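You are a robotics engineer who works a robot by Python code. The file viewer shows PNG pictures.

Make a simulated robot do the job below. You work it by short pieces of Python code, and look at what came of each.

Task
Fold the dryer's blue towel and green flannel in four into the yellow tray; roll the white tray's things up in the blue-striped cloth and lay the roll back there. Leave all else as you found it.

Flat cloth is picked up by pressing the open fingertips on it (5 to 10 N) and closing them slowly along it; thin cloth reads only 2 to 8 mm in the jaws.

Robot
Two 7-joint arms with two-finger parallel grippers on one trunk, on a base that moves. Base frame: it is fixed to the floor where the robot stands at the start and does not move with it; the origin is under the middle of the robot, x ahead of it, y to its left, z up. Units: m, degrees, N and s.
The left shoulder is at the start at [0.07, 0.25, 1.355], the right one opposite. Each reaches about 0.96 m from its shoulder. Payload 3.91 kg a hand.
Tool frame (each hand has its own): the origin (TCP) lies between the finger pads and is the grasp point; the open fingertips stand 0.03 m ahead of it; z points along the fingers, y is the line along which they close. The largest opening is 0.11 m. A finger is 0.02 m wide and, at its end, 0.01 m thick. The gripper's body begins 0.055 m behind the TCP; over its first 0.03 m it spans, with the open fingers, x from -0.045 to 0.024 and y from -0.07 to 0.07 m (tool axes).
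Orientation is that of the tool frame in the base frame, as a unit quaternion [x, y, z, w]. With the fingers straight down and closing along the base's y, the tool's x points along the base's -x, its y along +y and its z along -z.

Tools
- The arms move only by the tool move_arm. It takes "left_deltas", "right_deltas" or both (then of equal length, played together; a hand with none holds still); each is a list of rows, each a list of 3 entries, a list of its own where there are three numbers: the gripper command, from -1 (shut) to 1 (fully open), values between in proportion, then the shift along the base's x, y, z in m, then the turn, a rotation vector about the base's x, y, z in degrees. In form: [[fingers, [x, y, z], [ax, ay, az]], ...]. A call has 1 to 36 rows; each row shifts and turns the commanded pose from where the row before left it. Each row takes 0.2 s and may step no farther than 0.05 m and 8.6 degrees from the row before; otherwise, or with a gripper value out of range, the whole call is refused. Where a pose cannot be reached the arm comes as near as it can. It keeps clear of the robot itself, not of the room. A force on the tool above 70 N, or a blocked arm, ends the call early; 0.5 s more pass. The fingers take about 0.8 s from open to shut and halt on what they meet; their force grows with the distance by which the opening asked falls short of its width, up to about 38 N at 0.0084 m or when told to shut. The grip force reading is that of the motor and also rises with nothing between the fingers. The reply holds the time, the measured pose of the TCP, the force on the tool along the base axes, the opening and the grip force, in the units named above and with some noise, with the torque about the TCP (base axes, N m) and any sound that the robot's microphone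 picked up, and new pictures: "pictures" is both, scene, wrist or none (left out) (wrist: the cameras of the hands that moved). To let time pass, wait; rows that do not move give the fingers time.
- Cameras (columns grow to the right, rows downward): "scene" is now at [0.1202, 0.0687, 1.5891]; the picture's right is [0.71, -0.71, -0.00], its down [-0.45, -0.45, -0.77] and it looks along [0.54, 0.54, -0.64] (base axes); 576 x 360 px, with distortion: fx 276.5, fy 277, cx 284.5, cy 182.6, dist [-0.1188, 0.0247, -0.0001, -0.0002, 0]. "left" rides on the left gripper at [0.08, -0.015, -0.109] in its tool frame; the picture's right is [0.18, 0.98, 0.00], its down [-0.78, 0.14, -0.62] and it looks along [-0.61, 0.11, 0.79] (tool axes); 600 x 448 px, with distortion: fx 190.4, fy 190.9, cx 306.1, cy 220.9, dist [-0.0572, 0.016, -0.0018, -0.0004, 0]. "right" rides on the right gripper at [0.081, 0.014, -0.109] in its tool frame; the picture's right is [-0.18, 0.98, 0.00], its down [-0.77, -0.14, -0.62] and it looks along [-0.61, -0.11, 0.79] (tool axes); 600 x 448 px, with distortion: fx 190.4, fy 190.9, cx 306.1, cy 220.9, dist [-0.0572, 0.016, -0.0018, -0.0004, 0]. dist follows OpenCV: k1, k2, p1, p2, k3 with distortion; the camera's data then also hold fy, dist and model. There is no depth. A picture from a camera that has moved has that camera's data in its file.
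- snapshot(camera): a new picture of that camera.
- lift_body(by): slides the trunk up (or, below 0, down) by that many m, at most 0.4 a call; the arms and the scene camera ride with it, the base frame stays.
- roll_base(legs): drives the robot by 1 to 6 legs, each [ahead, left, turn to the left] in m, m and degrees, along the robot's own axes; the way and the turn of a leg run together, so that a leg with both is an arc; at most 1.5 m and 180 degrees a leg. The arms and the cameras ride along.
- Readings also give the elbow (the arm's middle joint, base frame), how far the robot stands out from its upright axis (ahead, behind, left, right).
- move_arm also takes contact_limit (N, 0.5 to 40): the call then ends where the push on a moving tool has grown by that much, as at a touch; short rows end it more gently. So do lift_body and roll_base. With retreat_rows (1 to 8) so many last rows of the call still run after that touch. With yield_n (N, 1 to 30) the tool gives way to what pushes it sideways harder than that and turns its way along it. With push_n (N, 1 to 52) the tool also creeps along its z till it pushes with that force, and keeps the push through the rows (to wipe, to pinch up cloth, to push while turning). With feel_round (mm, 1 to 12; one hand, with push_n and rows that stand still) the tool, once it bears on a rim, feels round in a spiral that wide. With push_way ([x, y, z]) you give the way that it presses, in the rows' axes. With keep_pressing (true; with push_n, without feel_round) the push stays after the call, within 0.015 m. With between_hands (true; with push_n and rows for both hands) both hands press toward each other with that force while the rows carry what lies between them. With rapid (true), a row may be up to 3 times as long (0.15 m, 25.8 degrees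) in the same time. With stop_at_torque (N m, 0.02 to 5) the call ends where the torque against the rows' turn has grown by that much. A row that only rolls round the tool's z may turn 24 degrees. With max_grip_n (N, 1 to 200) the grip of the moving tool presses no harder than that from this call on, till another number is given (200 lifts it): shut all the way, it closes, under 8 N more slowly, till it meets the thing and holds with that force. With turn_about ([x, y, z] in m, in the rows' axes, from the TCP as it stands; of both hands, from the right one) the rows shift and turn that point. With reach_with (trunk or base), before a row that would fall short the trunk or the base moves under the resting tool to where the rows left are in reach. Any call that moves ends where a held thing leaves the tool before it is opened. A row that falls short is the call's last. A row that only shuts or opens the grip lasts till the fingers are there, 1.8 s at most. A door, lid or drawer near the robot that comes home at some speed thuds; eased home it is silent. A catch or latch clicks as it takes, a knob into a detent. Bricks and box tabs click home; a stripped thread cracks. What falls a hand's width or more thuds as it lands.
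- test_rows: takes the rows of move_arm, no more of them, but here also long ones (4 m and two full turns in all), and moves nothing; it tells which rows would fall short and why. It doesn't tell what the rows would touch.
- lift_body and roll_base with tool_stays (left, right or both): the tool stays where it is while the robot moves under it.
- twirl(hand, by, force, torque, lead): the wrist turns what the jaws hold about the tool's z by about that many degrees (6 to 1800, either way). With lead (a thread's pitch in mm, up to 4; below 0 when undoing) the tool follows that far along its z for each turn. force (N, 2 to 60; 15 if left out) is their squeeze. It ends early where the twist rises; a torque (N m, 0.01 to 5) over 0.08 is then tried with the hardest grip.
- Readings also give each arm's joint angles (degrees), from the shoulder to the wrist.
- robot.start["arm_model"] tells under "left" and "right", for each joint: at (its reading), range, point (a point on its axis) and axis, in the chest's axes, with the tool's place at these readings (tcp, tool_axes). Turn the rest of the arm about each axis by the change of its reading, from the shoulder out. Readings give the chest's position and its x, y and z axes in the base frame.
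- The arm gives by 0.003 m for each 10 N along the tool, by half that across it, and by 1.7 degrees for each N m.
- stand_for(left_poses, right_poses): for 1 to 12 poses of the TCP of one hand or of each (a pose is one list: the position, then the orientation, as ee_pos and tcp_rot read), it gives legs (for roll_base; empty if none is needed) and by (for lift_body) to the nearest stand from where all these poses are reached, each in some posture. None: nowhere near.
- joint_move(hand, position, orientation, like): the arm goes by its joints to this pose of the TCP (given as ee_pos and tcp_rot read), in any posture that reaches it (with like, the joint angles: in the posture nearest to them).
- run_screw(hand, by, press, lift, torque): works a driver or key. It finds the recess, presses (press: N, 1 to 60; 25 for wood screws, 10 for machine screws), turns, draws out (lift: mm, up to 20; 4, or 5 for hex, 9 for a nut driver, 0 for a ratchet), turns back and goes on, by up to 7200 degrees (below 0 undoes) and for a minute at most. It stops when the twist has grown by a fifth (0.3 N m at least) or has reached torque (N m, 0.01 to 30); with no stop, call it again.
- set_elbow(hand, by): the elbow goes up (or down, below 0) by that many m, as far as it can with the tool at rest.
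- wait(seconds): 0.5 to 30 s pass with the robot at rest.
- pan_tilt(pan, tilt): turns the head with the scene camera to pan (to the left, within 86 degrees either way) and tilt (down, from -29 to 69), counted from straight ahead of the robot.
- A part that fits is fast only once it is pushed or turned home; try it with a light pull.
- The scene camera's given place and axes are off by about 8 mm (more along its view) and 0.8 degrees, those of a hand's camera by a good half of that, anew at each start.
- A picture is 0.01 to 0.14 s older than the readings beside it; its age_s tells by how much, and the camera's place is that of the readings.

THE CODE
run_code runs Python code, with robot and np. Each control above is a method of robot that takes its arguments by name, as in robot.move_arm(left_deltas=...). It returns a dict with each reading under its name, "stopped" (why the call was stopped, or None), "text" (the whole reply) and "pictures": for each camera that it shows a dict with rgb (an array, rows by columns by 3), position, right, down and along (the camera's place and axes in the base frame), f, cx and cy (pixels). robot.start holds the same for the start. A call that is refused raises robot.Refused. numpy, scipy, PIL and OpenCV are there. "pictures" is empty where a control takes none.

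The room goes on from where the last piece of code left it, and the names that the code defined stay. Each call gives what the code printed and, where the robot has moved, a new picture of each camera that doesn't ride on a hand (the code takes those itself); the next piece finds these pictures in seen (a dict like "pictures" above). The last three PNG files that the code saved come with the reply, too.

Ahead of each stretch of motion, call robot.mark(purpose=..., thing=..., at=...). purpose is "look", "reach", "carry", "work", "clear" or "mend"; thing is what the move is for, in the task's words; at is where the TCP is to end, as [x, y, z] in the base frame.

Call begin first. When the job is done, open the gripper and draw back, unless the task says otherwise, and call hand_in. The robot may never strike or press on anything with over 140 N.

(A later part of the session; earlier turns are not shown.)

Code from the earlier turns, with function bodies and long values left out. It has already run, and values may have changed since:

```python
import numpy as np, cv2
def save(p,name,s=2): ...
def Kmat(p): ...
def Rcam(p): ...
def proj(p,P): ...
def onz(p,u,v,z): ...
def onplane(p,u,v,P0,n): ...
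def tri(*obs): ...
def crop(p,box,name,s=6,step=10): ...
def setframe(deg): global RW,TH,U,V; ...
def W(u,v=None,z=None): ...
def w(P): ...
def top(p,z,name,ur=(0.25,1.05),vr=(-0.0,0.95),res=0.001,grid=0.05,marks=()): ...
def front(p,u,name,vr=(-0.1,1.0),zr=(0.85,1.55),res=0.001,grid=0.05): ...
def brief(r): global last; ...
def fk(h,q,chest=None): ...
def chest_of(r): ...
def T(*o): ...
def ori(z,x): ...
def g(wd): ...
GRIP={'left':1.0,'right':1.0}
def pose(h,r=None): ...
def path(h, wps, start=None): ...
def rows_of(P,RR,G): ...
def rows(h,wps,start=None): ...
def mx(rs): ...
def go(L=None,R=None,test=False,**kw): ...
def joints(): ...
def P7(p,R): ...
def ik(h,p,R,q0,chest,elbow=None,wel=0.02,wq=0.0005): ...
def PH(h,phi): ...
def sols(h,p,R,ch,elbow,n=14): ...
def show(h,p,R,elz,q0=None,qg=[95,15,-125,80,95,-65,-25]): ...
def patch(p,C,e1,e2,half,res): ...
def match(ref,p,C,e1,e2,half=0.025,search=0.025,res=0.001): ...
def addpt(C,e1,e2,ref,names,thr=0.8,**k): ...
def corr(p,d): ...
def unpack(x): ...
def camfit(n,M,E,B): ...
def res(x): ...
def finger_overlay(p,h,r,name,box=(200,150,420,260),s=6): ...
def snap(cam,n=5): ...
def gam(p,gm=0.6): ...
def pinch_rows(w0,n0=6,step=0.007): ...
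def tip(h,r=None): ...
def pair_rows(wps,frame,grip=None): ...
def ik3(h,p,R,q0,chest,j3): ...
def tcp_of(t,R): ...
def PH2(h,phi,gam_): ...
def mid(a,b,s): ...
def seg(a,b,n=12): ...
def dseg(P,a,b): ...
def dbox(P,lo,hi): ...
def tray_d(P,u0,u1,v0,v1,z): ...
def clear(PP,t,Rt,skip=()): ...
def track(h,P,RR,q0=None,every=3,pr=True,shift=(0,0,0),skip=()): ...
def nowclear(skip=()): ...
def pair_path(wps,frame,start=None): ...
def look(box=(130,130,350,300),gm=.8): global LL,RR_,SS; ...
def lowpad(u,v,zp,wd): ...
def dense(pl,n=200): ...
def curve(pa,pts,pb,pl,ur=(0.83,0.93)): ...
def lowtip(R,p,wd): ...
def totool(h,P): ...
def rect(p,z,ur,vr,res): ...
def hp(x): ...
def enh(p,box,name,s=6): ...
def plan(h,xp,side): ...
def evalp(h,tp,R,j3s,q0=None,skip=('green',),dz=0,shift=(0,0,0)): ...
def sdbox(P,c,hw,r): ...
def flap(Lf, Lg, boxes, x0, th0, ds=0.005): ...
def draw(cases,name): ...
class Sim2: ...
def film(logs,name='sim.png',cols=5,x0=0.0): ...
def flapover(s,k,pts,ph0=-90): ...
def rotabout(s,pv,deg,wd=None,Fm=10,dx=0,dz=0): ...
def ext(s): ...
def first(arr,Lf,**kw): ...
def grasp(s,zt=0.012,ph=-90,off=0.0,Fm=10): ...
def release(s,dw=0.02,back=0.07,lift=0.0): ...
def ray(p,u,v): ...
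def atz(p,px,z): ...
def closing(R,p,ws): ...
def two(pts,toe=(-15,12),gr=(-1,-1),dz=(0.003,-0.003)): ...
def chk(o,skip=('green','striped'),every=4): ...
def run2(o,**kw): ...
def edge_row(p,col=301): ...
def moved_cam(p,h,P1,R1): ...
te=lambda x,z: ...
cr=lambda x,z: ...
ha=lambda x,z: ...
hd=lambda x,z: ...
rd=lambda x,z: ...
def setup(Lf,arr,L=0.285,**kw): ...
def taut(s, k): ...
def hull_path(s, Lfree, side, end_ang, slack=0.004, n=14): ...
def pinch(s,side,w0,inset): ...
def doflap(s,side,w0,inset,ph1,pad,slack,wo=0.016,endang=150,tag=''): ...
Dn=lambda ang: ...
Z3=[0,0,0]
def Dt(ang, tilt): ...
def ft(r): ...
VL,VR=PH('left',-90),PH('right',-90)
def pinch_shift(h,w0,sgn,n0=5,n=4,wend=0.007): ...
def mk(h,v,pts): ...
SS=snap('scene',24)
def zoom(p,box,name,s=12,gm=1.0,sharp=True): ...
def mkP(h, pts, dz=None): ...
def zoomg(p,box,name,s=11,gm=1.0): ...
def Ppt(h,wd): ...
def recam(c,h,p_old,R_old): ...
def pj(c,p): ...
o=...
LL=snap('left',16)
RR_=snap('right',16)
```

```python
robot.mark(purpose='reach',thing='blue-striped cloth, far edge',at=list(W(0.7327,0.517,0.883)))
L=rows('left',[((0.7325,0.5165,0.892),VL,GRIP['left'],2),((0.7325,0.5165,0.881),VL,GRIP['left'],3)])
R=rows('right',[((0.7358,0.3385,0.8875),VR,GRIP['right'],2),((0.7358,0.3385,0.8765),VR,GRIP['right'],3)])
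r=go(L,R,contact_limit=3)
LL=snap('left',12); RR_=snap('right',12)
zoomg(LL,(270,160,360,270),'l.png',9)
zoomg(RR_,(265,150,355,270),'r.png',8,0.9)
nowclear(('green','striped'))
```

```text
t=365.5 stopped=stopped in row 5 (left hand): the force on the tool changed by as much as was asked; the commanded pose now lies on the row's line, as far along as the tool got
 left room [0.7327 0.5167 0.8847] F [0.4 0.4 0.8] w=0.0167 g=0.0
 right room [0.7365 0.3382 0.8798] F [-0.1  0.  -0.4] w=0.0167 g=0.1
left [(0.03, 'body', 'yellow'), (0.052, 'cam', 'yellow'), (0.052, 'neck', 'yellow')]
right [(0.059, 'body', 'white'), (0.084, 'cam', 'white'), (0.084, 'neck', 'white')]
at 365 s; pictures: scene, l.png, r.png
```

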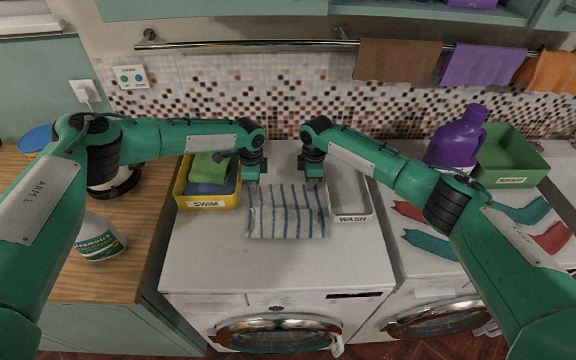

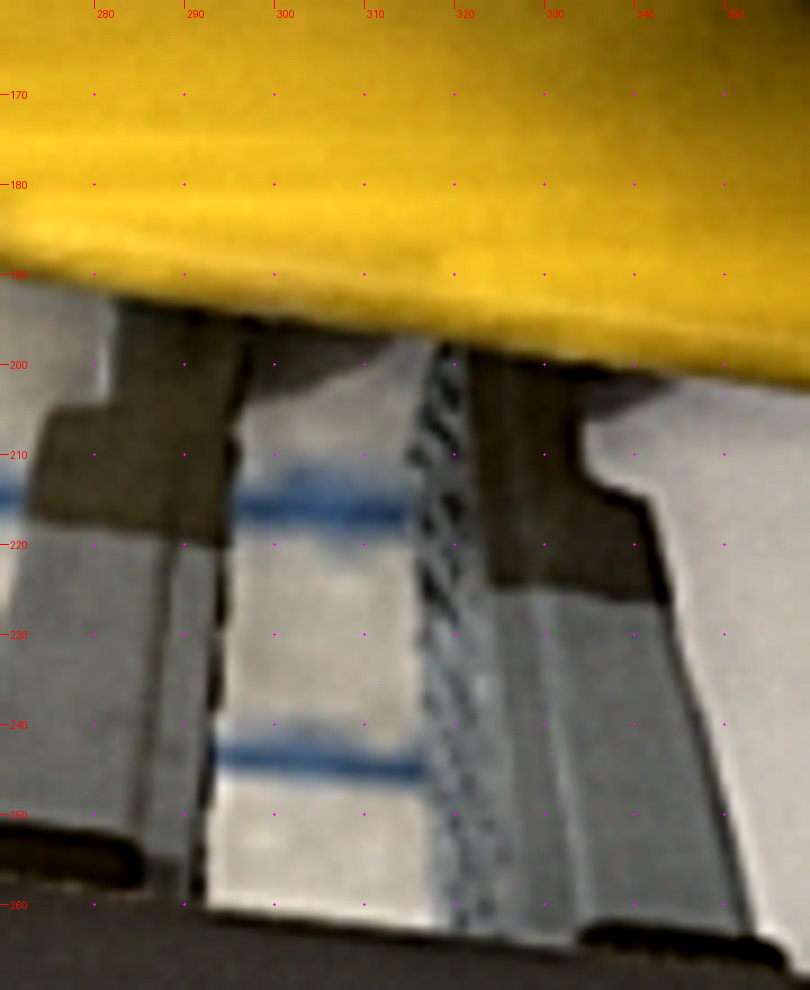

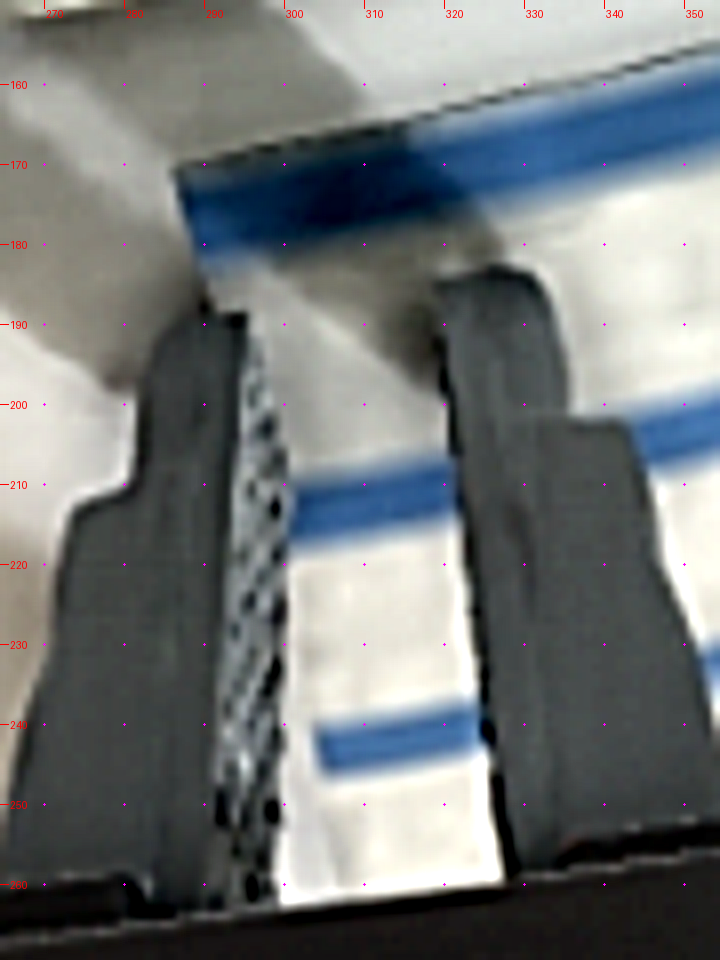

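```python
robot.mark(purpose='work',thing='blue-striped cloth: pinch the far edge',at=list(W(0.729,0.517,0.883)))
sh=lambda d:[float(x) for x in (W(d,0,0)-W(0,0,0))]
def pr(h): return [[GRIP[h],Z3,Z3]]*5+[[float(g(0.012)),Z3,Z3],[float(g(0.007)),sh(-0.0015),Z3],[-1.0,sh(-0.0015),Z3],[-1.0,Z3,Z3]]
r=go(pr('left'),pr('right'),push_n=7)
LL=snap('left',12); RR_=snap('right',12); SS=snap('scene',8)
zoomg(LL,(270,160,360,270),'l.png',9)
zoomg(RR_,(265,150,355,270),'r.png',8,0.9)
crop(SS,(225,165,345,250),'s.png',9,10)
```

```text
t=367.9 stopped=None
 left room [0.7299 0.5164 0.8843] F [1.4 0.8 5.7] w=0.0000 g=16.9
 right room [0.7342 0.3382 0.878 ] F [ 0.4 -0.5  7.9] w=0.0000 g=12.3
at 368 s; pictures: scene, l.png, r.png, s.png
```

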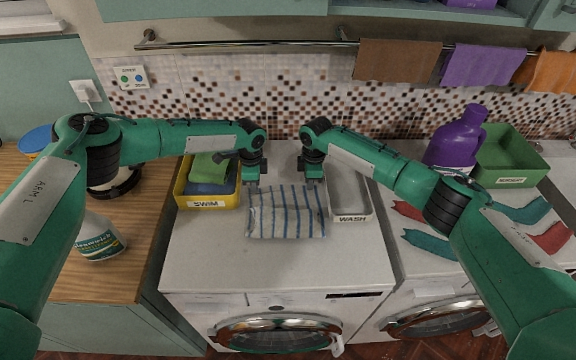

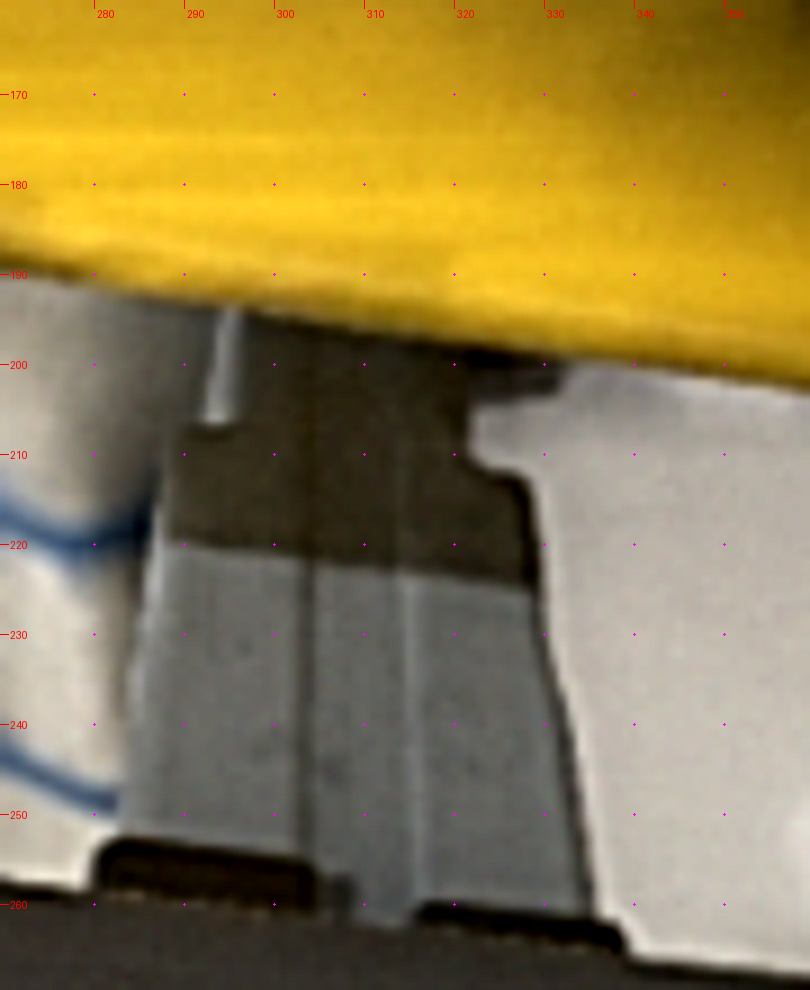

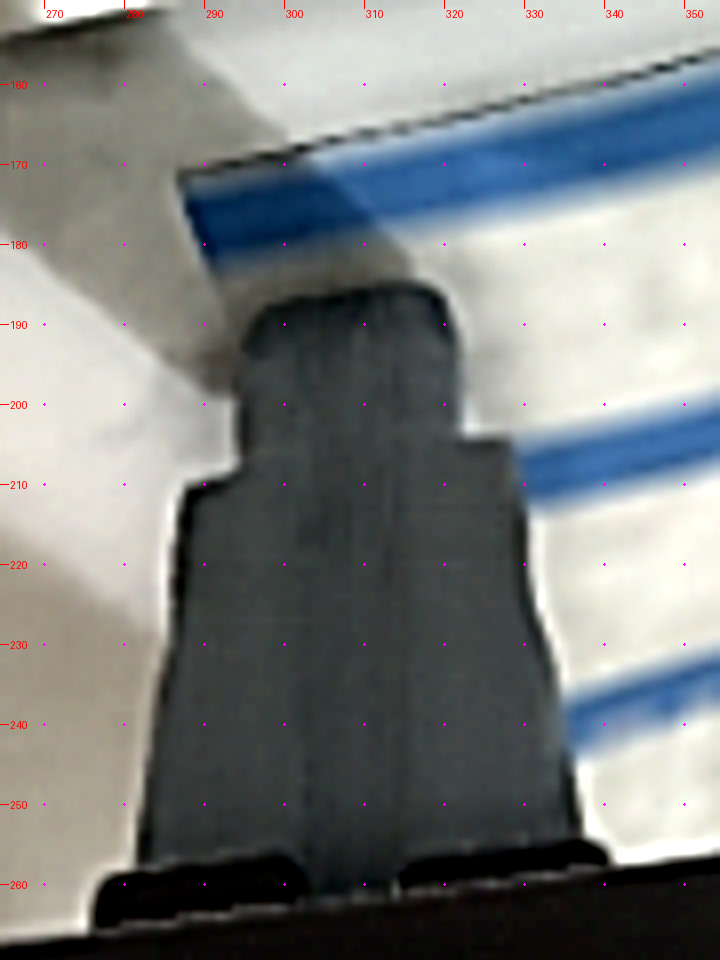

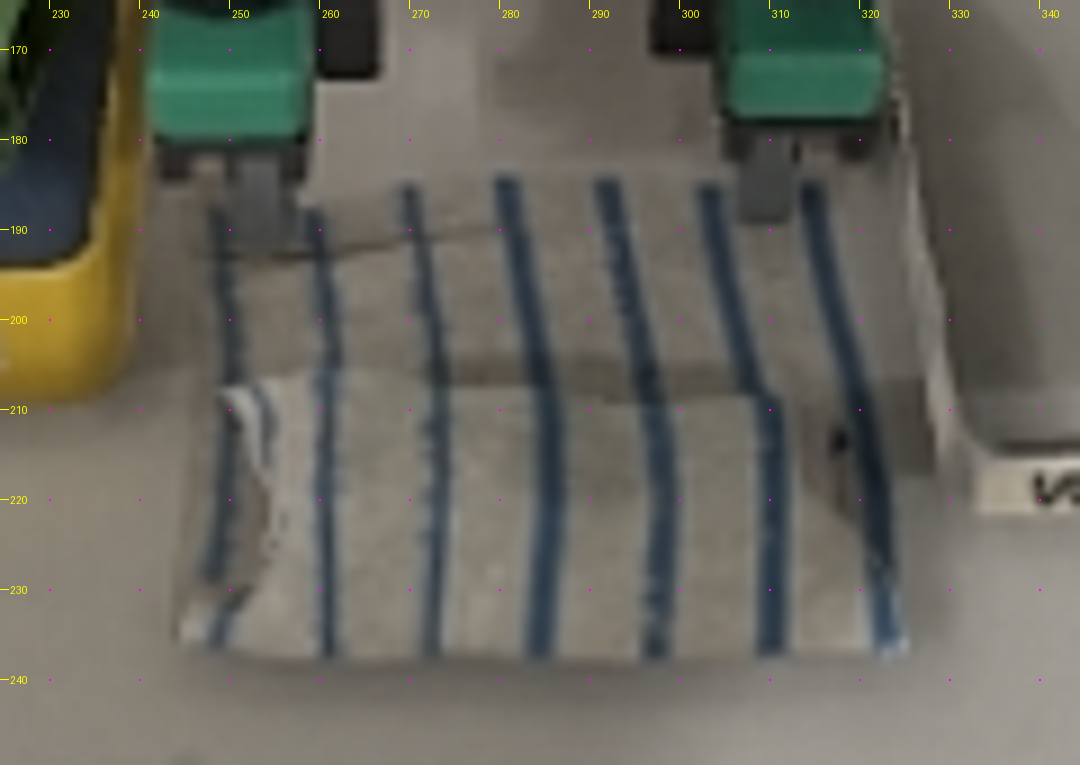

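```python
g35=float(g(0.035))
robot.mark(purpose='mend',thing='blue-striped cloth: pinch the far edge with a wider bite',at=list(W(0.714,0.498,0.898)))
L=rows('left',[((0.729,0.5155,0.897),VL,-1.0,1),((0.722,0.507,0.902),VL,float(g(0.02)),1),((0.714,0.498,0.901),VL,g35,2)])
R=rows('right',[((0.7335,0.339,0.891),VR,-1.0,1),((0.728,0.347,0.897),VR,float(g(0.02)),1),((0.7215,0.356,0.896),VR,g35,2)])
r=go(L,R)
LL=snap('left',12); RR_=snap('right',12); SS=snap('scene',8)
zoomg(LL,(255,150,365,270),'l.png',8)
zoomg(RR_,(255,140,365,270),'r.png',8,0.9)
crop(SS,(225,165,345,250),'s.png',9,10)
```

```text
t=369.1 stopped=None
 left room [0.7134 0.4986 0.8981] F [ 0.1  0.4 -0.2] w=0.0351 g=0.1
 right room [0.7204 0.3564 0.8925] F [-0.1 -0.1 -0.4] w=0.0348 g=0.1
at 369 s; pictures: scene, l.png, r.png, s.png
```

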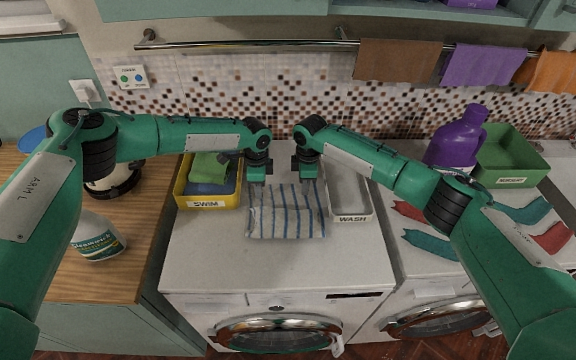

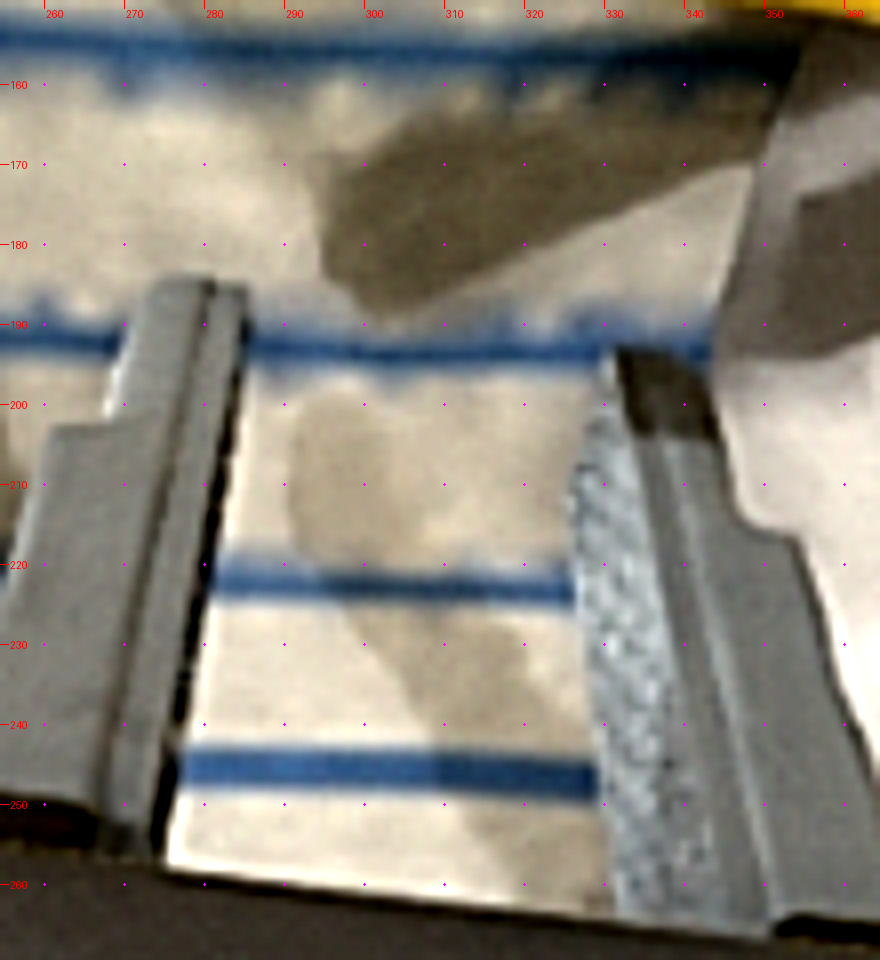

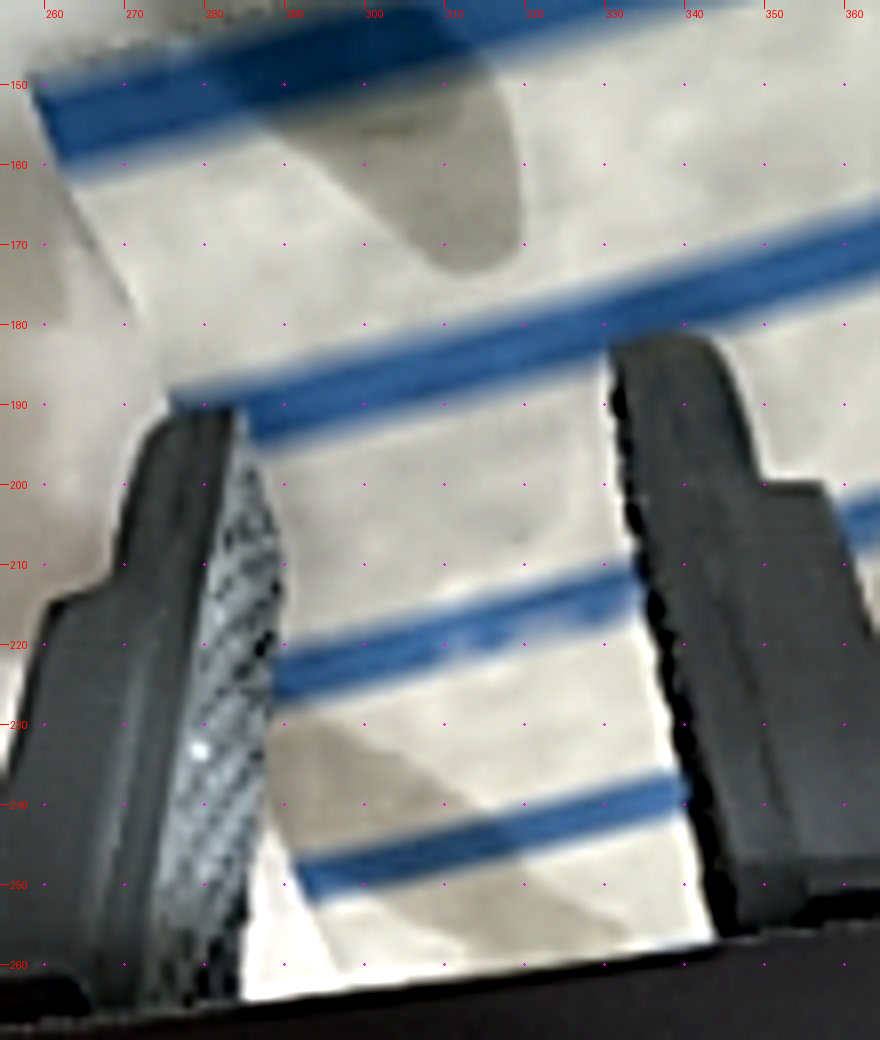

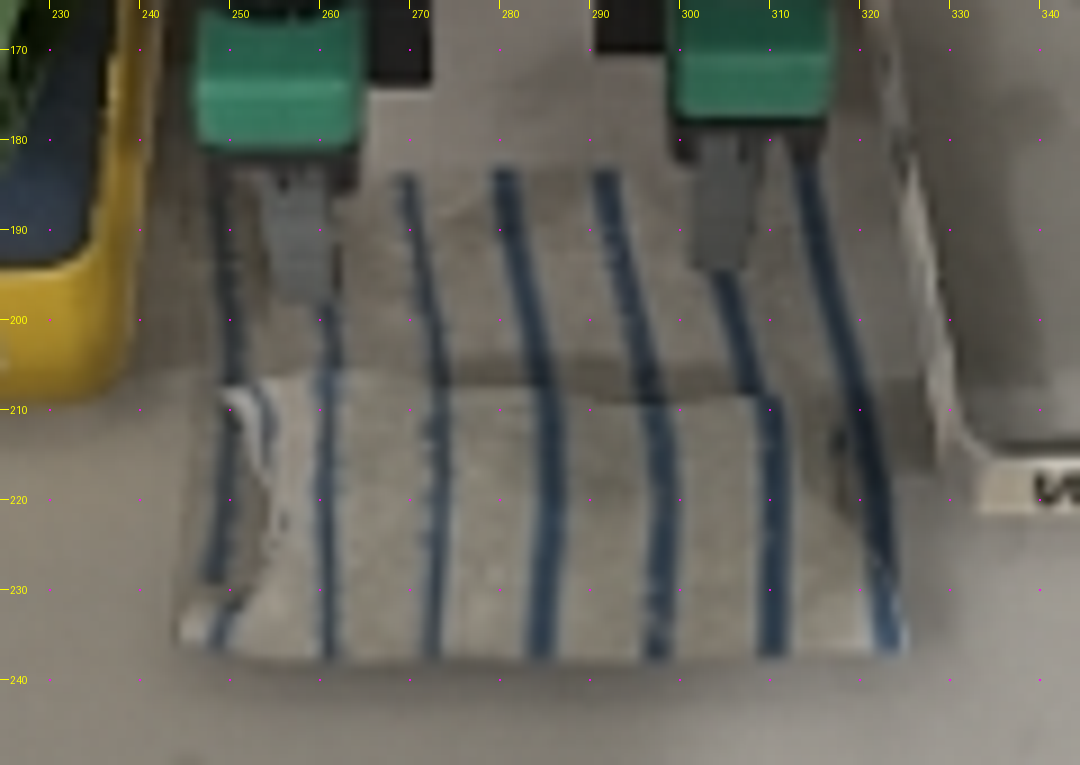

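```python
for x,y in ((343.5,192),(346.5,178),(355,155)): print('L',w(onz(LL,x,y,0.8535)))
for x,y in ((275.5,189),(270.5,178),(261,158),(291,247)): print('R',w(onz(RR_,x,y,0.8486)))
```

```text
L [0.7457 0.5016 0.8535]
L [0.7443 0.5152 0.8535]
L [0.745  0.5356 0.8535]
R [0.7511 0.3531 0.8486]
R [0.7524 0.3419 0.8486]
R [0.7549 0.3236 0.8486]
R [0.7543 0.4279 0.8486]
at 369 s; pictures: none, as the robot has not moved
```

```python
robot.mark(purpose='reach',thing='blue-striped cloth, far edge',at=list(W(0.7215,0.498,0.883)))
L=rows('left',[((0.7215,0.498,0.891),VL,GRIP['left'],2),((0.7215,0.498,0.881),VL,GRIP['left'],3)])
R=rows('right',[((0.7265,0.356,0.886),VR,GRIP['right'],2),((0.7265,0.356,0.876),VR,GRIP['right'],3)])
r=go(L,R,contact_limit=3)
robot.mark(purpose='work',thing='blue-striped cloth: pinch the far edge',at=list(W(0.707,0.498,0.883)))
L=pinch_shift('left',0.035,-0.85); R=pinch_shift('right',0.035,-0.85)
r=go(L,R,push_n=7)
LL=snap('left',12); RR_=snap('right',12); SS=snap('scene',8)
zoomg(LL,(255,130,365,250),'l.png',8)
zoomg(RR_,(255,130,365,250),'r.png',8,0.9)
crop(SS,(225,165,345,250),'s.png',9,10)
```

```text
t=370.8 stopped=stopped in row 5 (left hand): the force on the tool changed by as much as was asked; the commanded pose now lies on the row's line, as far along as the tool got
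 left room [0.722  0.4972 0.8846] F [0.2 0.3 0.6] w=0.0351 g=0.4
 right room [0.7265 0.356  0.8787] F [-0.1  0.3 -0.3] w=0.0348 g=0.1
t=373.3 stopped=None
 left room [0.7092 0.498  0.8841] F [1.7 0.1 6.1] w=0.0022 g=27.5
 right room [0.7142 0.3558 0.878 ] F [1.1 0.1 7.4] w=0.0022 g=37.1
at 373 s; pictures: scene, l.png, r.png, s.png
```

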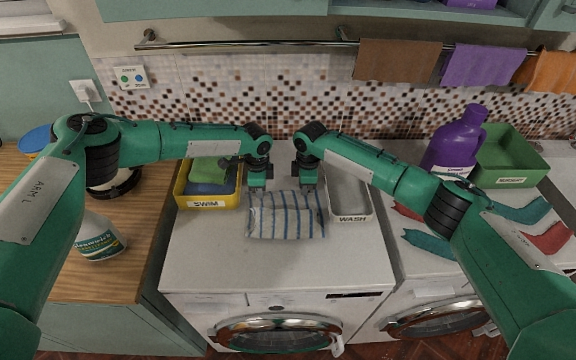

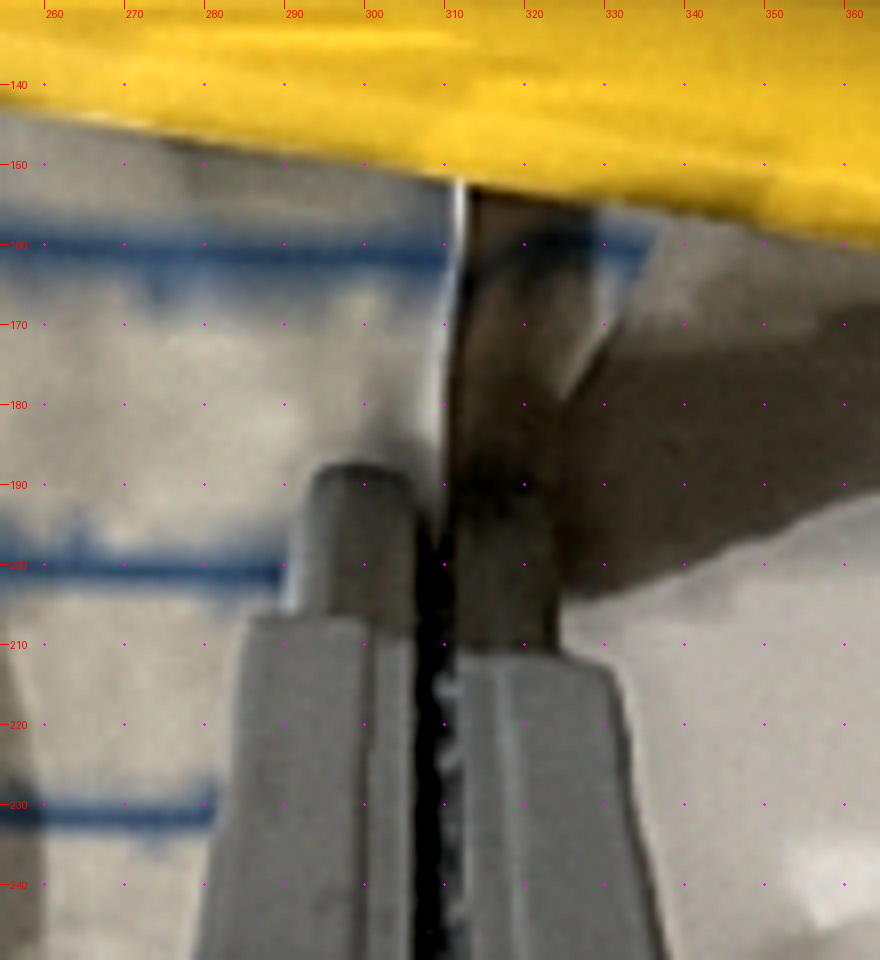

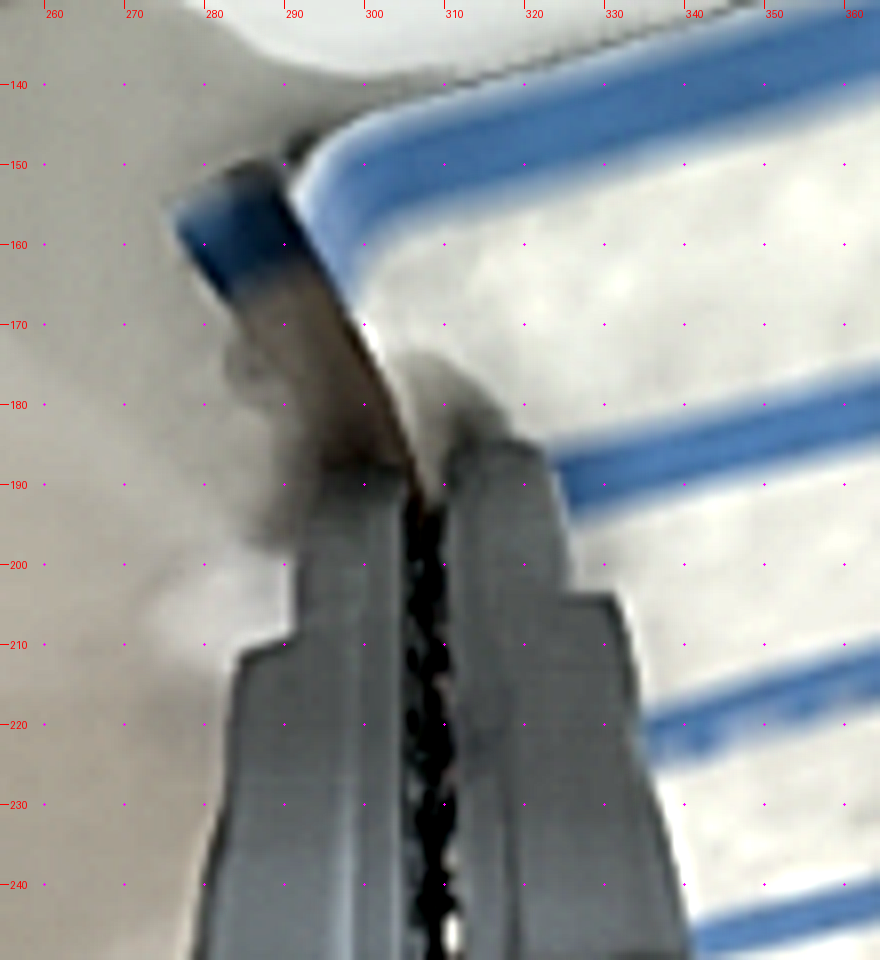

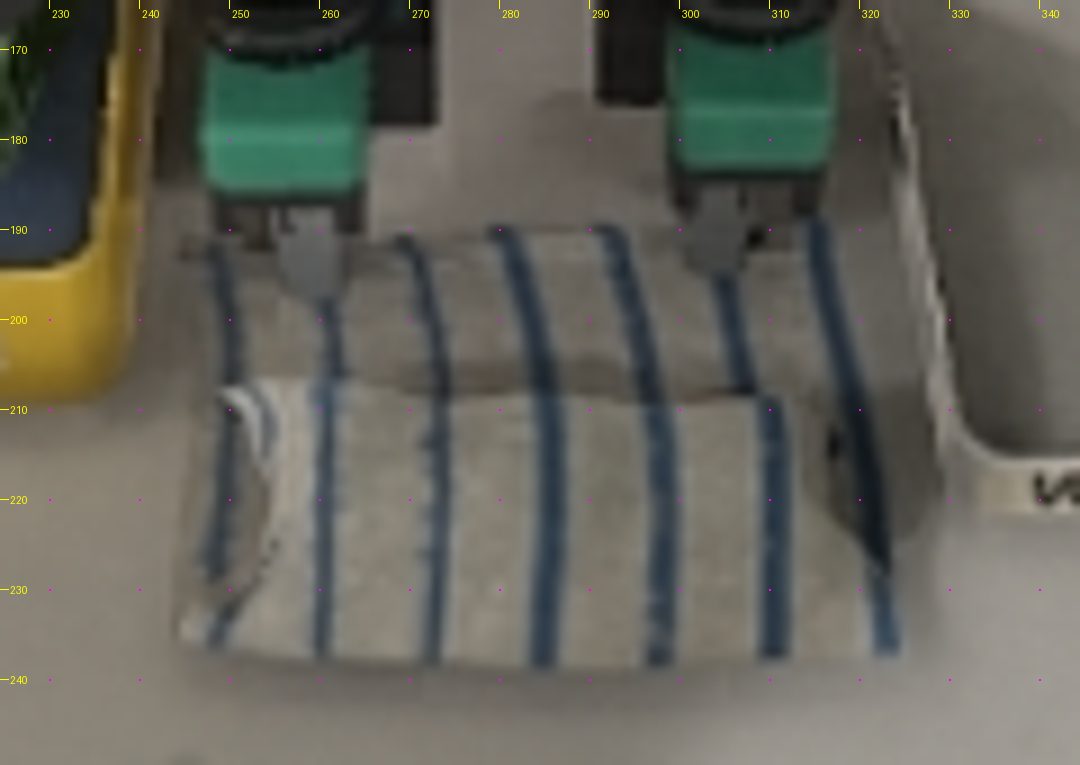

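```python
def mkv(h,pts,dz=None):
    dz={'left':0.002,'right':-0.0025}[h] if dz is None else dz
    wp=[]
    for (u,v,z,ph,gg,n) in pts:
        R=PH(h,ph); wp.append((tcp_of((u,v,z+dz),R),R,gg,n))
    return wp
o={'left':mkv('left',[(0.708,0.498,0.870,-90,-1,1),(0.698,0.497,0.902,-89,-1,2),(0.672,0.495,0.927,-87,-1,2),(0.636,0.493,0.938,-85,-1,2),(0.605,0.491,0.930,-83,-1,2),(0.583,0.490,0.914,-82,-1,2)]),
   'right':mkv('right',[(0.713,0.356,0.870,-90,-1,1),(0.702,0.355,0.904,-89,-1,2),(0.674,0.353,0.930,-87,-1,2),(0.636,0.351,0.941,-85,-1,2),(0.601,0.349,0.930,-83,-1,2),(0.577,0.3485,0.908,-82,-1,2)])}
chk(o,every=6); run2(o,test=True)
robot.mark(purpose='work',thing='blue-striped cloth: roll the far flap over the things',at=list(W(*o['left'][-1][0])))
r=run2(o)
look(); 
zoomg(LL,(255,110,395,260),'l.png',7)
zoomg(RR_,(225,110,365,260),'r.png',7,0.9)
crop(SS,(225,175,345,260),'s.png',9,10)
```

```text
left 6 [  93   20 -114   86   90  -65  -23] 0.000 el [0.48 0.8  1.3 ] [(0.091, 'upper', 'spray'), (0.096, 'fore', 'spray')]
left 11 [  93   22 -118  101   79  -62   -6] 0.000 el [0.47 0.81 1.3 ] [(0.089, 'upper', 'spray'), (0.09, 'fore', 'spray')]
  worst (0.052, 'body', 'yellow')
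right 6 [ 66  22 -75  86  64 -92 -31] 0.000 el [0.44 0.04 1.14] [(0.14, 'body', 'white'), (0.157, 'fore', 'cabinet')]
right 11 [ 60  28 -77 102  56 -91 -20] 0.000 el [0.4  0.01 1.11] [(0.118, 'body', 'white'), (0.13, 'body', 'dryer')]
  worst (0.082, 'body', 'white')
[(np.float64(0.0196), np.float64(1.0), 11), (np.float64(0.0204), np.float64(1.0), 11)]
every row is in reach
t=375.8 stopped=None
 left room [0.5772 0.4898 0.9421] F [ 0.7 -0.5 -0.1] w=0.0022 g=27.4
 right room [0.5719 0.3482 0.9317] F [ 0.2  0.7 -0.1] w=0.0022 g=37.6
at 376 s; pictures: scene, l.png, r.png, s.png
```

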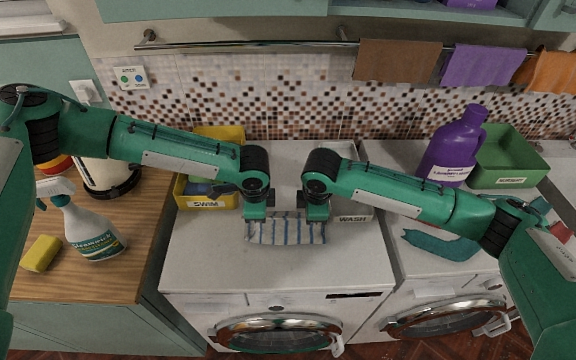

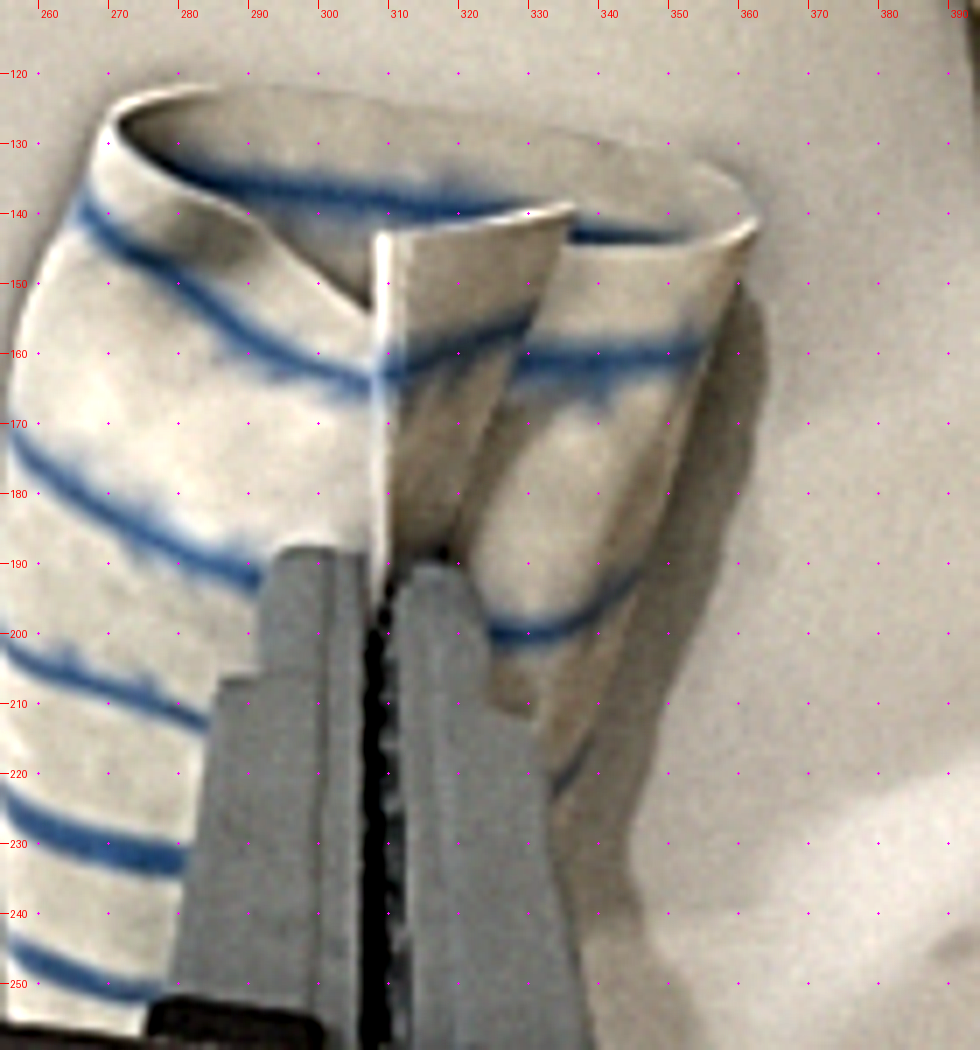

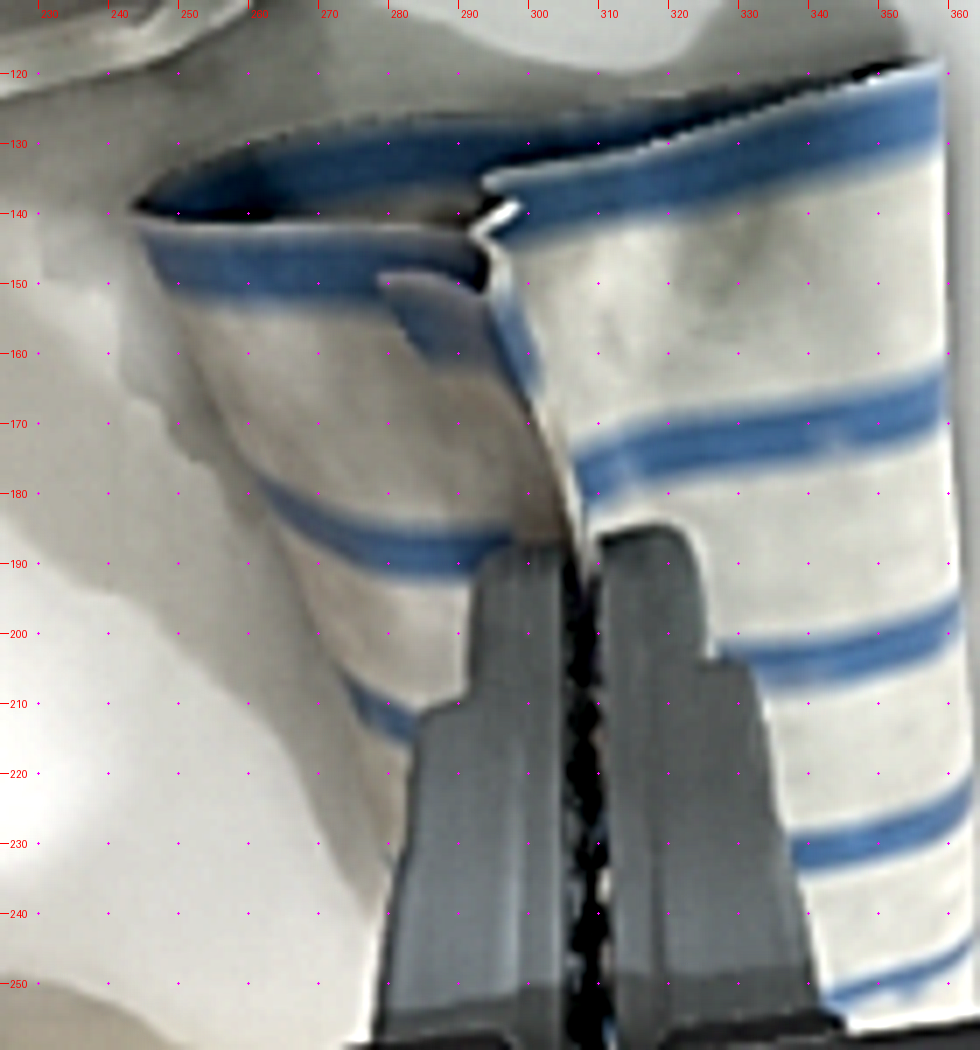

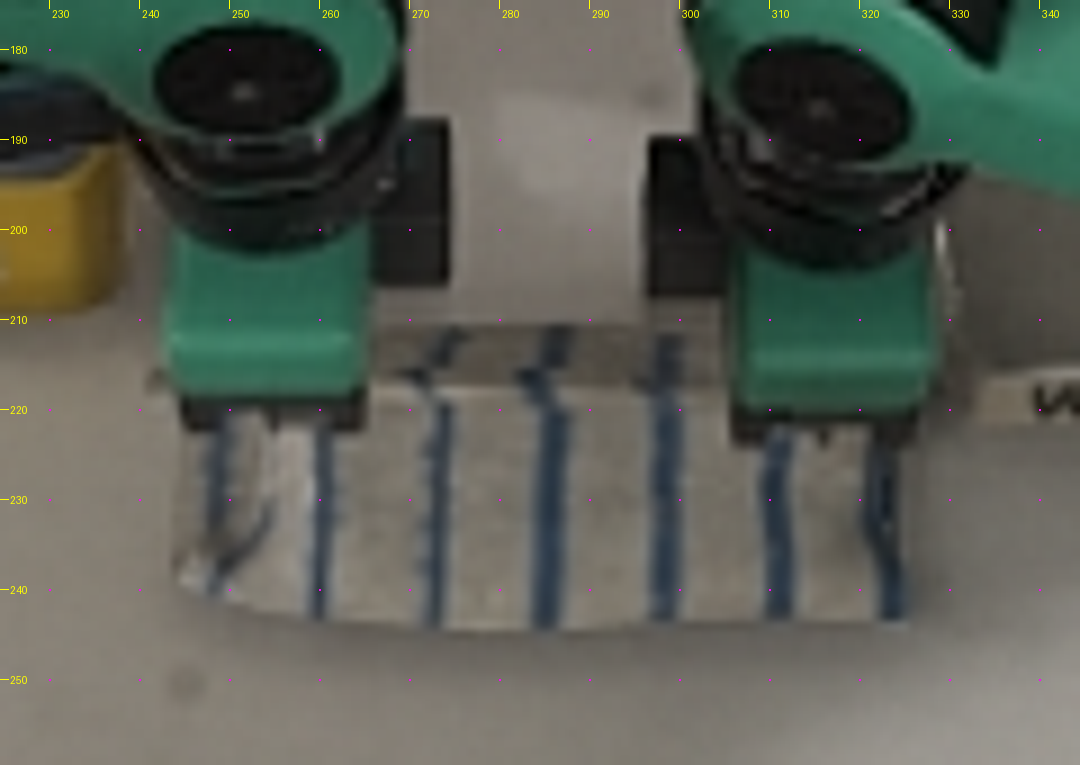

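```python
LL=snap('left',16); RR_=snap('right',16); SS=snap('scene',16)
save(gam(LL,0.9),'l.png'); save(gam(RR_,0.8),'r.png')
print('tips',tip('left'),tip('right'))
for k,v in {'near bulge s2':[(LL,256,172),(SS,260,243)],'near bulge s3':[(LL,255,202),(SS,272.7,244)],'near bulge s6':[(RR_,359.5,167),(SS,311,243)],'near bulge s5':[(RR_,361.5,198),(SS,298.5,243.5)],'near bulge s4':[(RR_,363,222),(LL,255,223),(SS,285,244.3)]}.items(): print(k,T(*v))
for z in (0.86,0.875):
    print(z,'far side R',[w(onz(RR_,x,y,z)).round(3) for x,y in ((244,139),(262,178),(274,208))],'L',[w(onz(LL,x,y,z)).round(3) for x,y in ((362,142),(346,191),(338,218))])
print('inner corner R',[w(onz(RR_,294,136,z)).round(3) for z in (0.855,0.865,0.875)])
```

```text
tips [0.5813 0.4898 0.9124] [0.576 0.348 0.902]
near bulge s2 (array([0.5358, 0.4847, 0.8617]), [0.0004, 0.0004])
near bulge s3 (array([0.5342, 0.4497, 0.8614]), [0.0019, 0.0019])
near bulge s6 (array([0.533 , 0.3474, 0.8627]), [0.0011, 0.0011])
near bulge s5 (array([0.5314, 0.3813, 0.8635]), [0.001, 0.001])
near bulge s4 (array([0.5323, 0.4168, 0.8598]), [0.0036, 0.0035, 0.0011])
0.86 far side R [array([0.637, 0.306, 0.86 ]), array([0.633, 0.348, 0.86 ]), array([0.631, 0.387, 0.86 ])] L [array([0.637, 0.528, 0.86 ]), array([0.638, 0.472, 0.86 ]), array([0.639, 0.432, 0.86 ])]
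0.875 far side R [array([0.63 , 0.303, 0.875]), array([0.626, 0.341, 0.875]), array([0.624, 0.377, 0.875])] L [array([0.63 , 0.531, 0.875]), array([0.631, 0.48 , 0.875]), array([0.632, 0.443, 0.875])]
inner corner R [array([0.59 , 0.312, 0.855]), array([0.588, 0.31 , 0.865]), array([0.585, 0.307, 0.875])]
at 376 s; pictures: l.png, r.png
```

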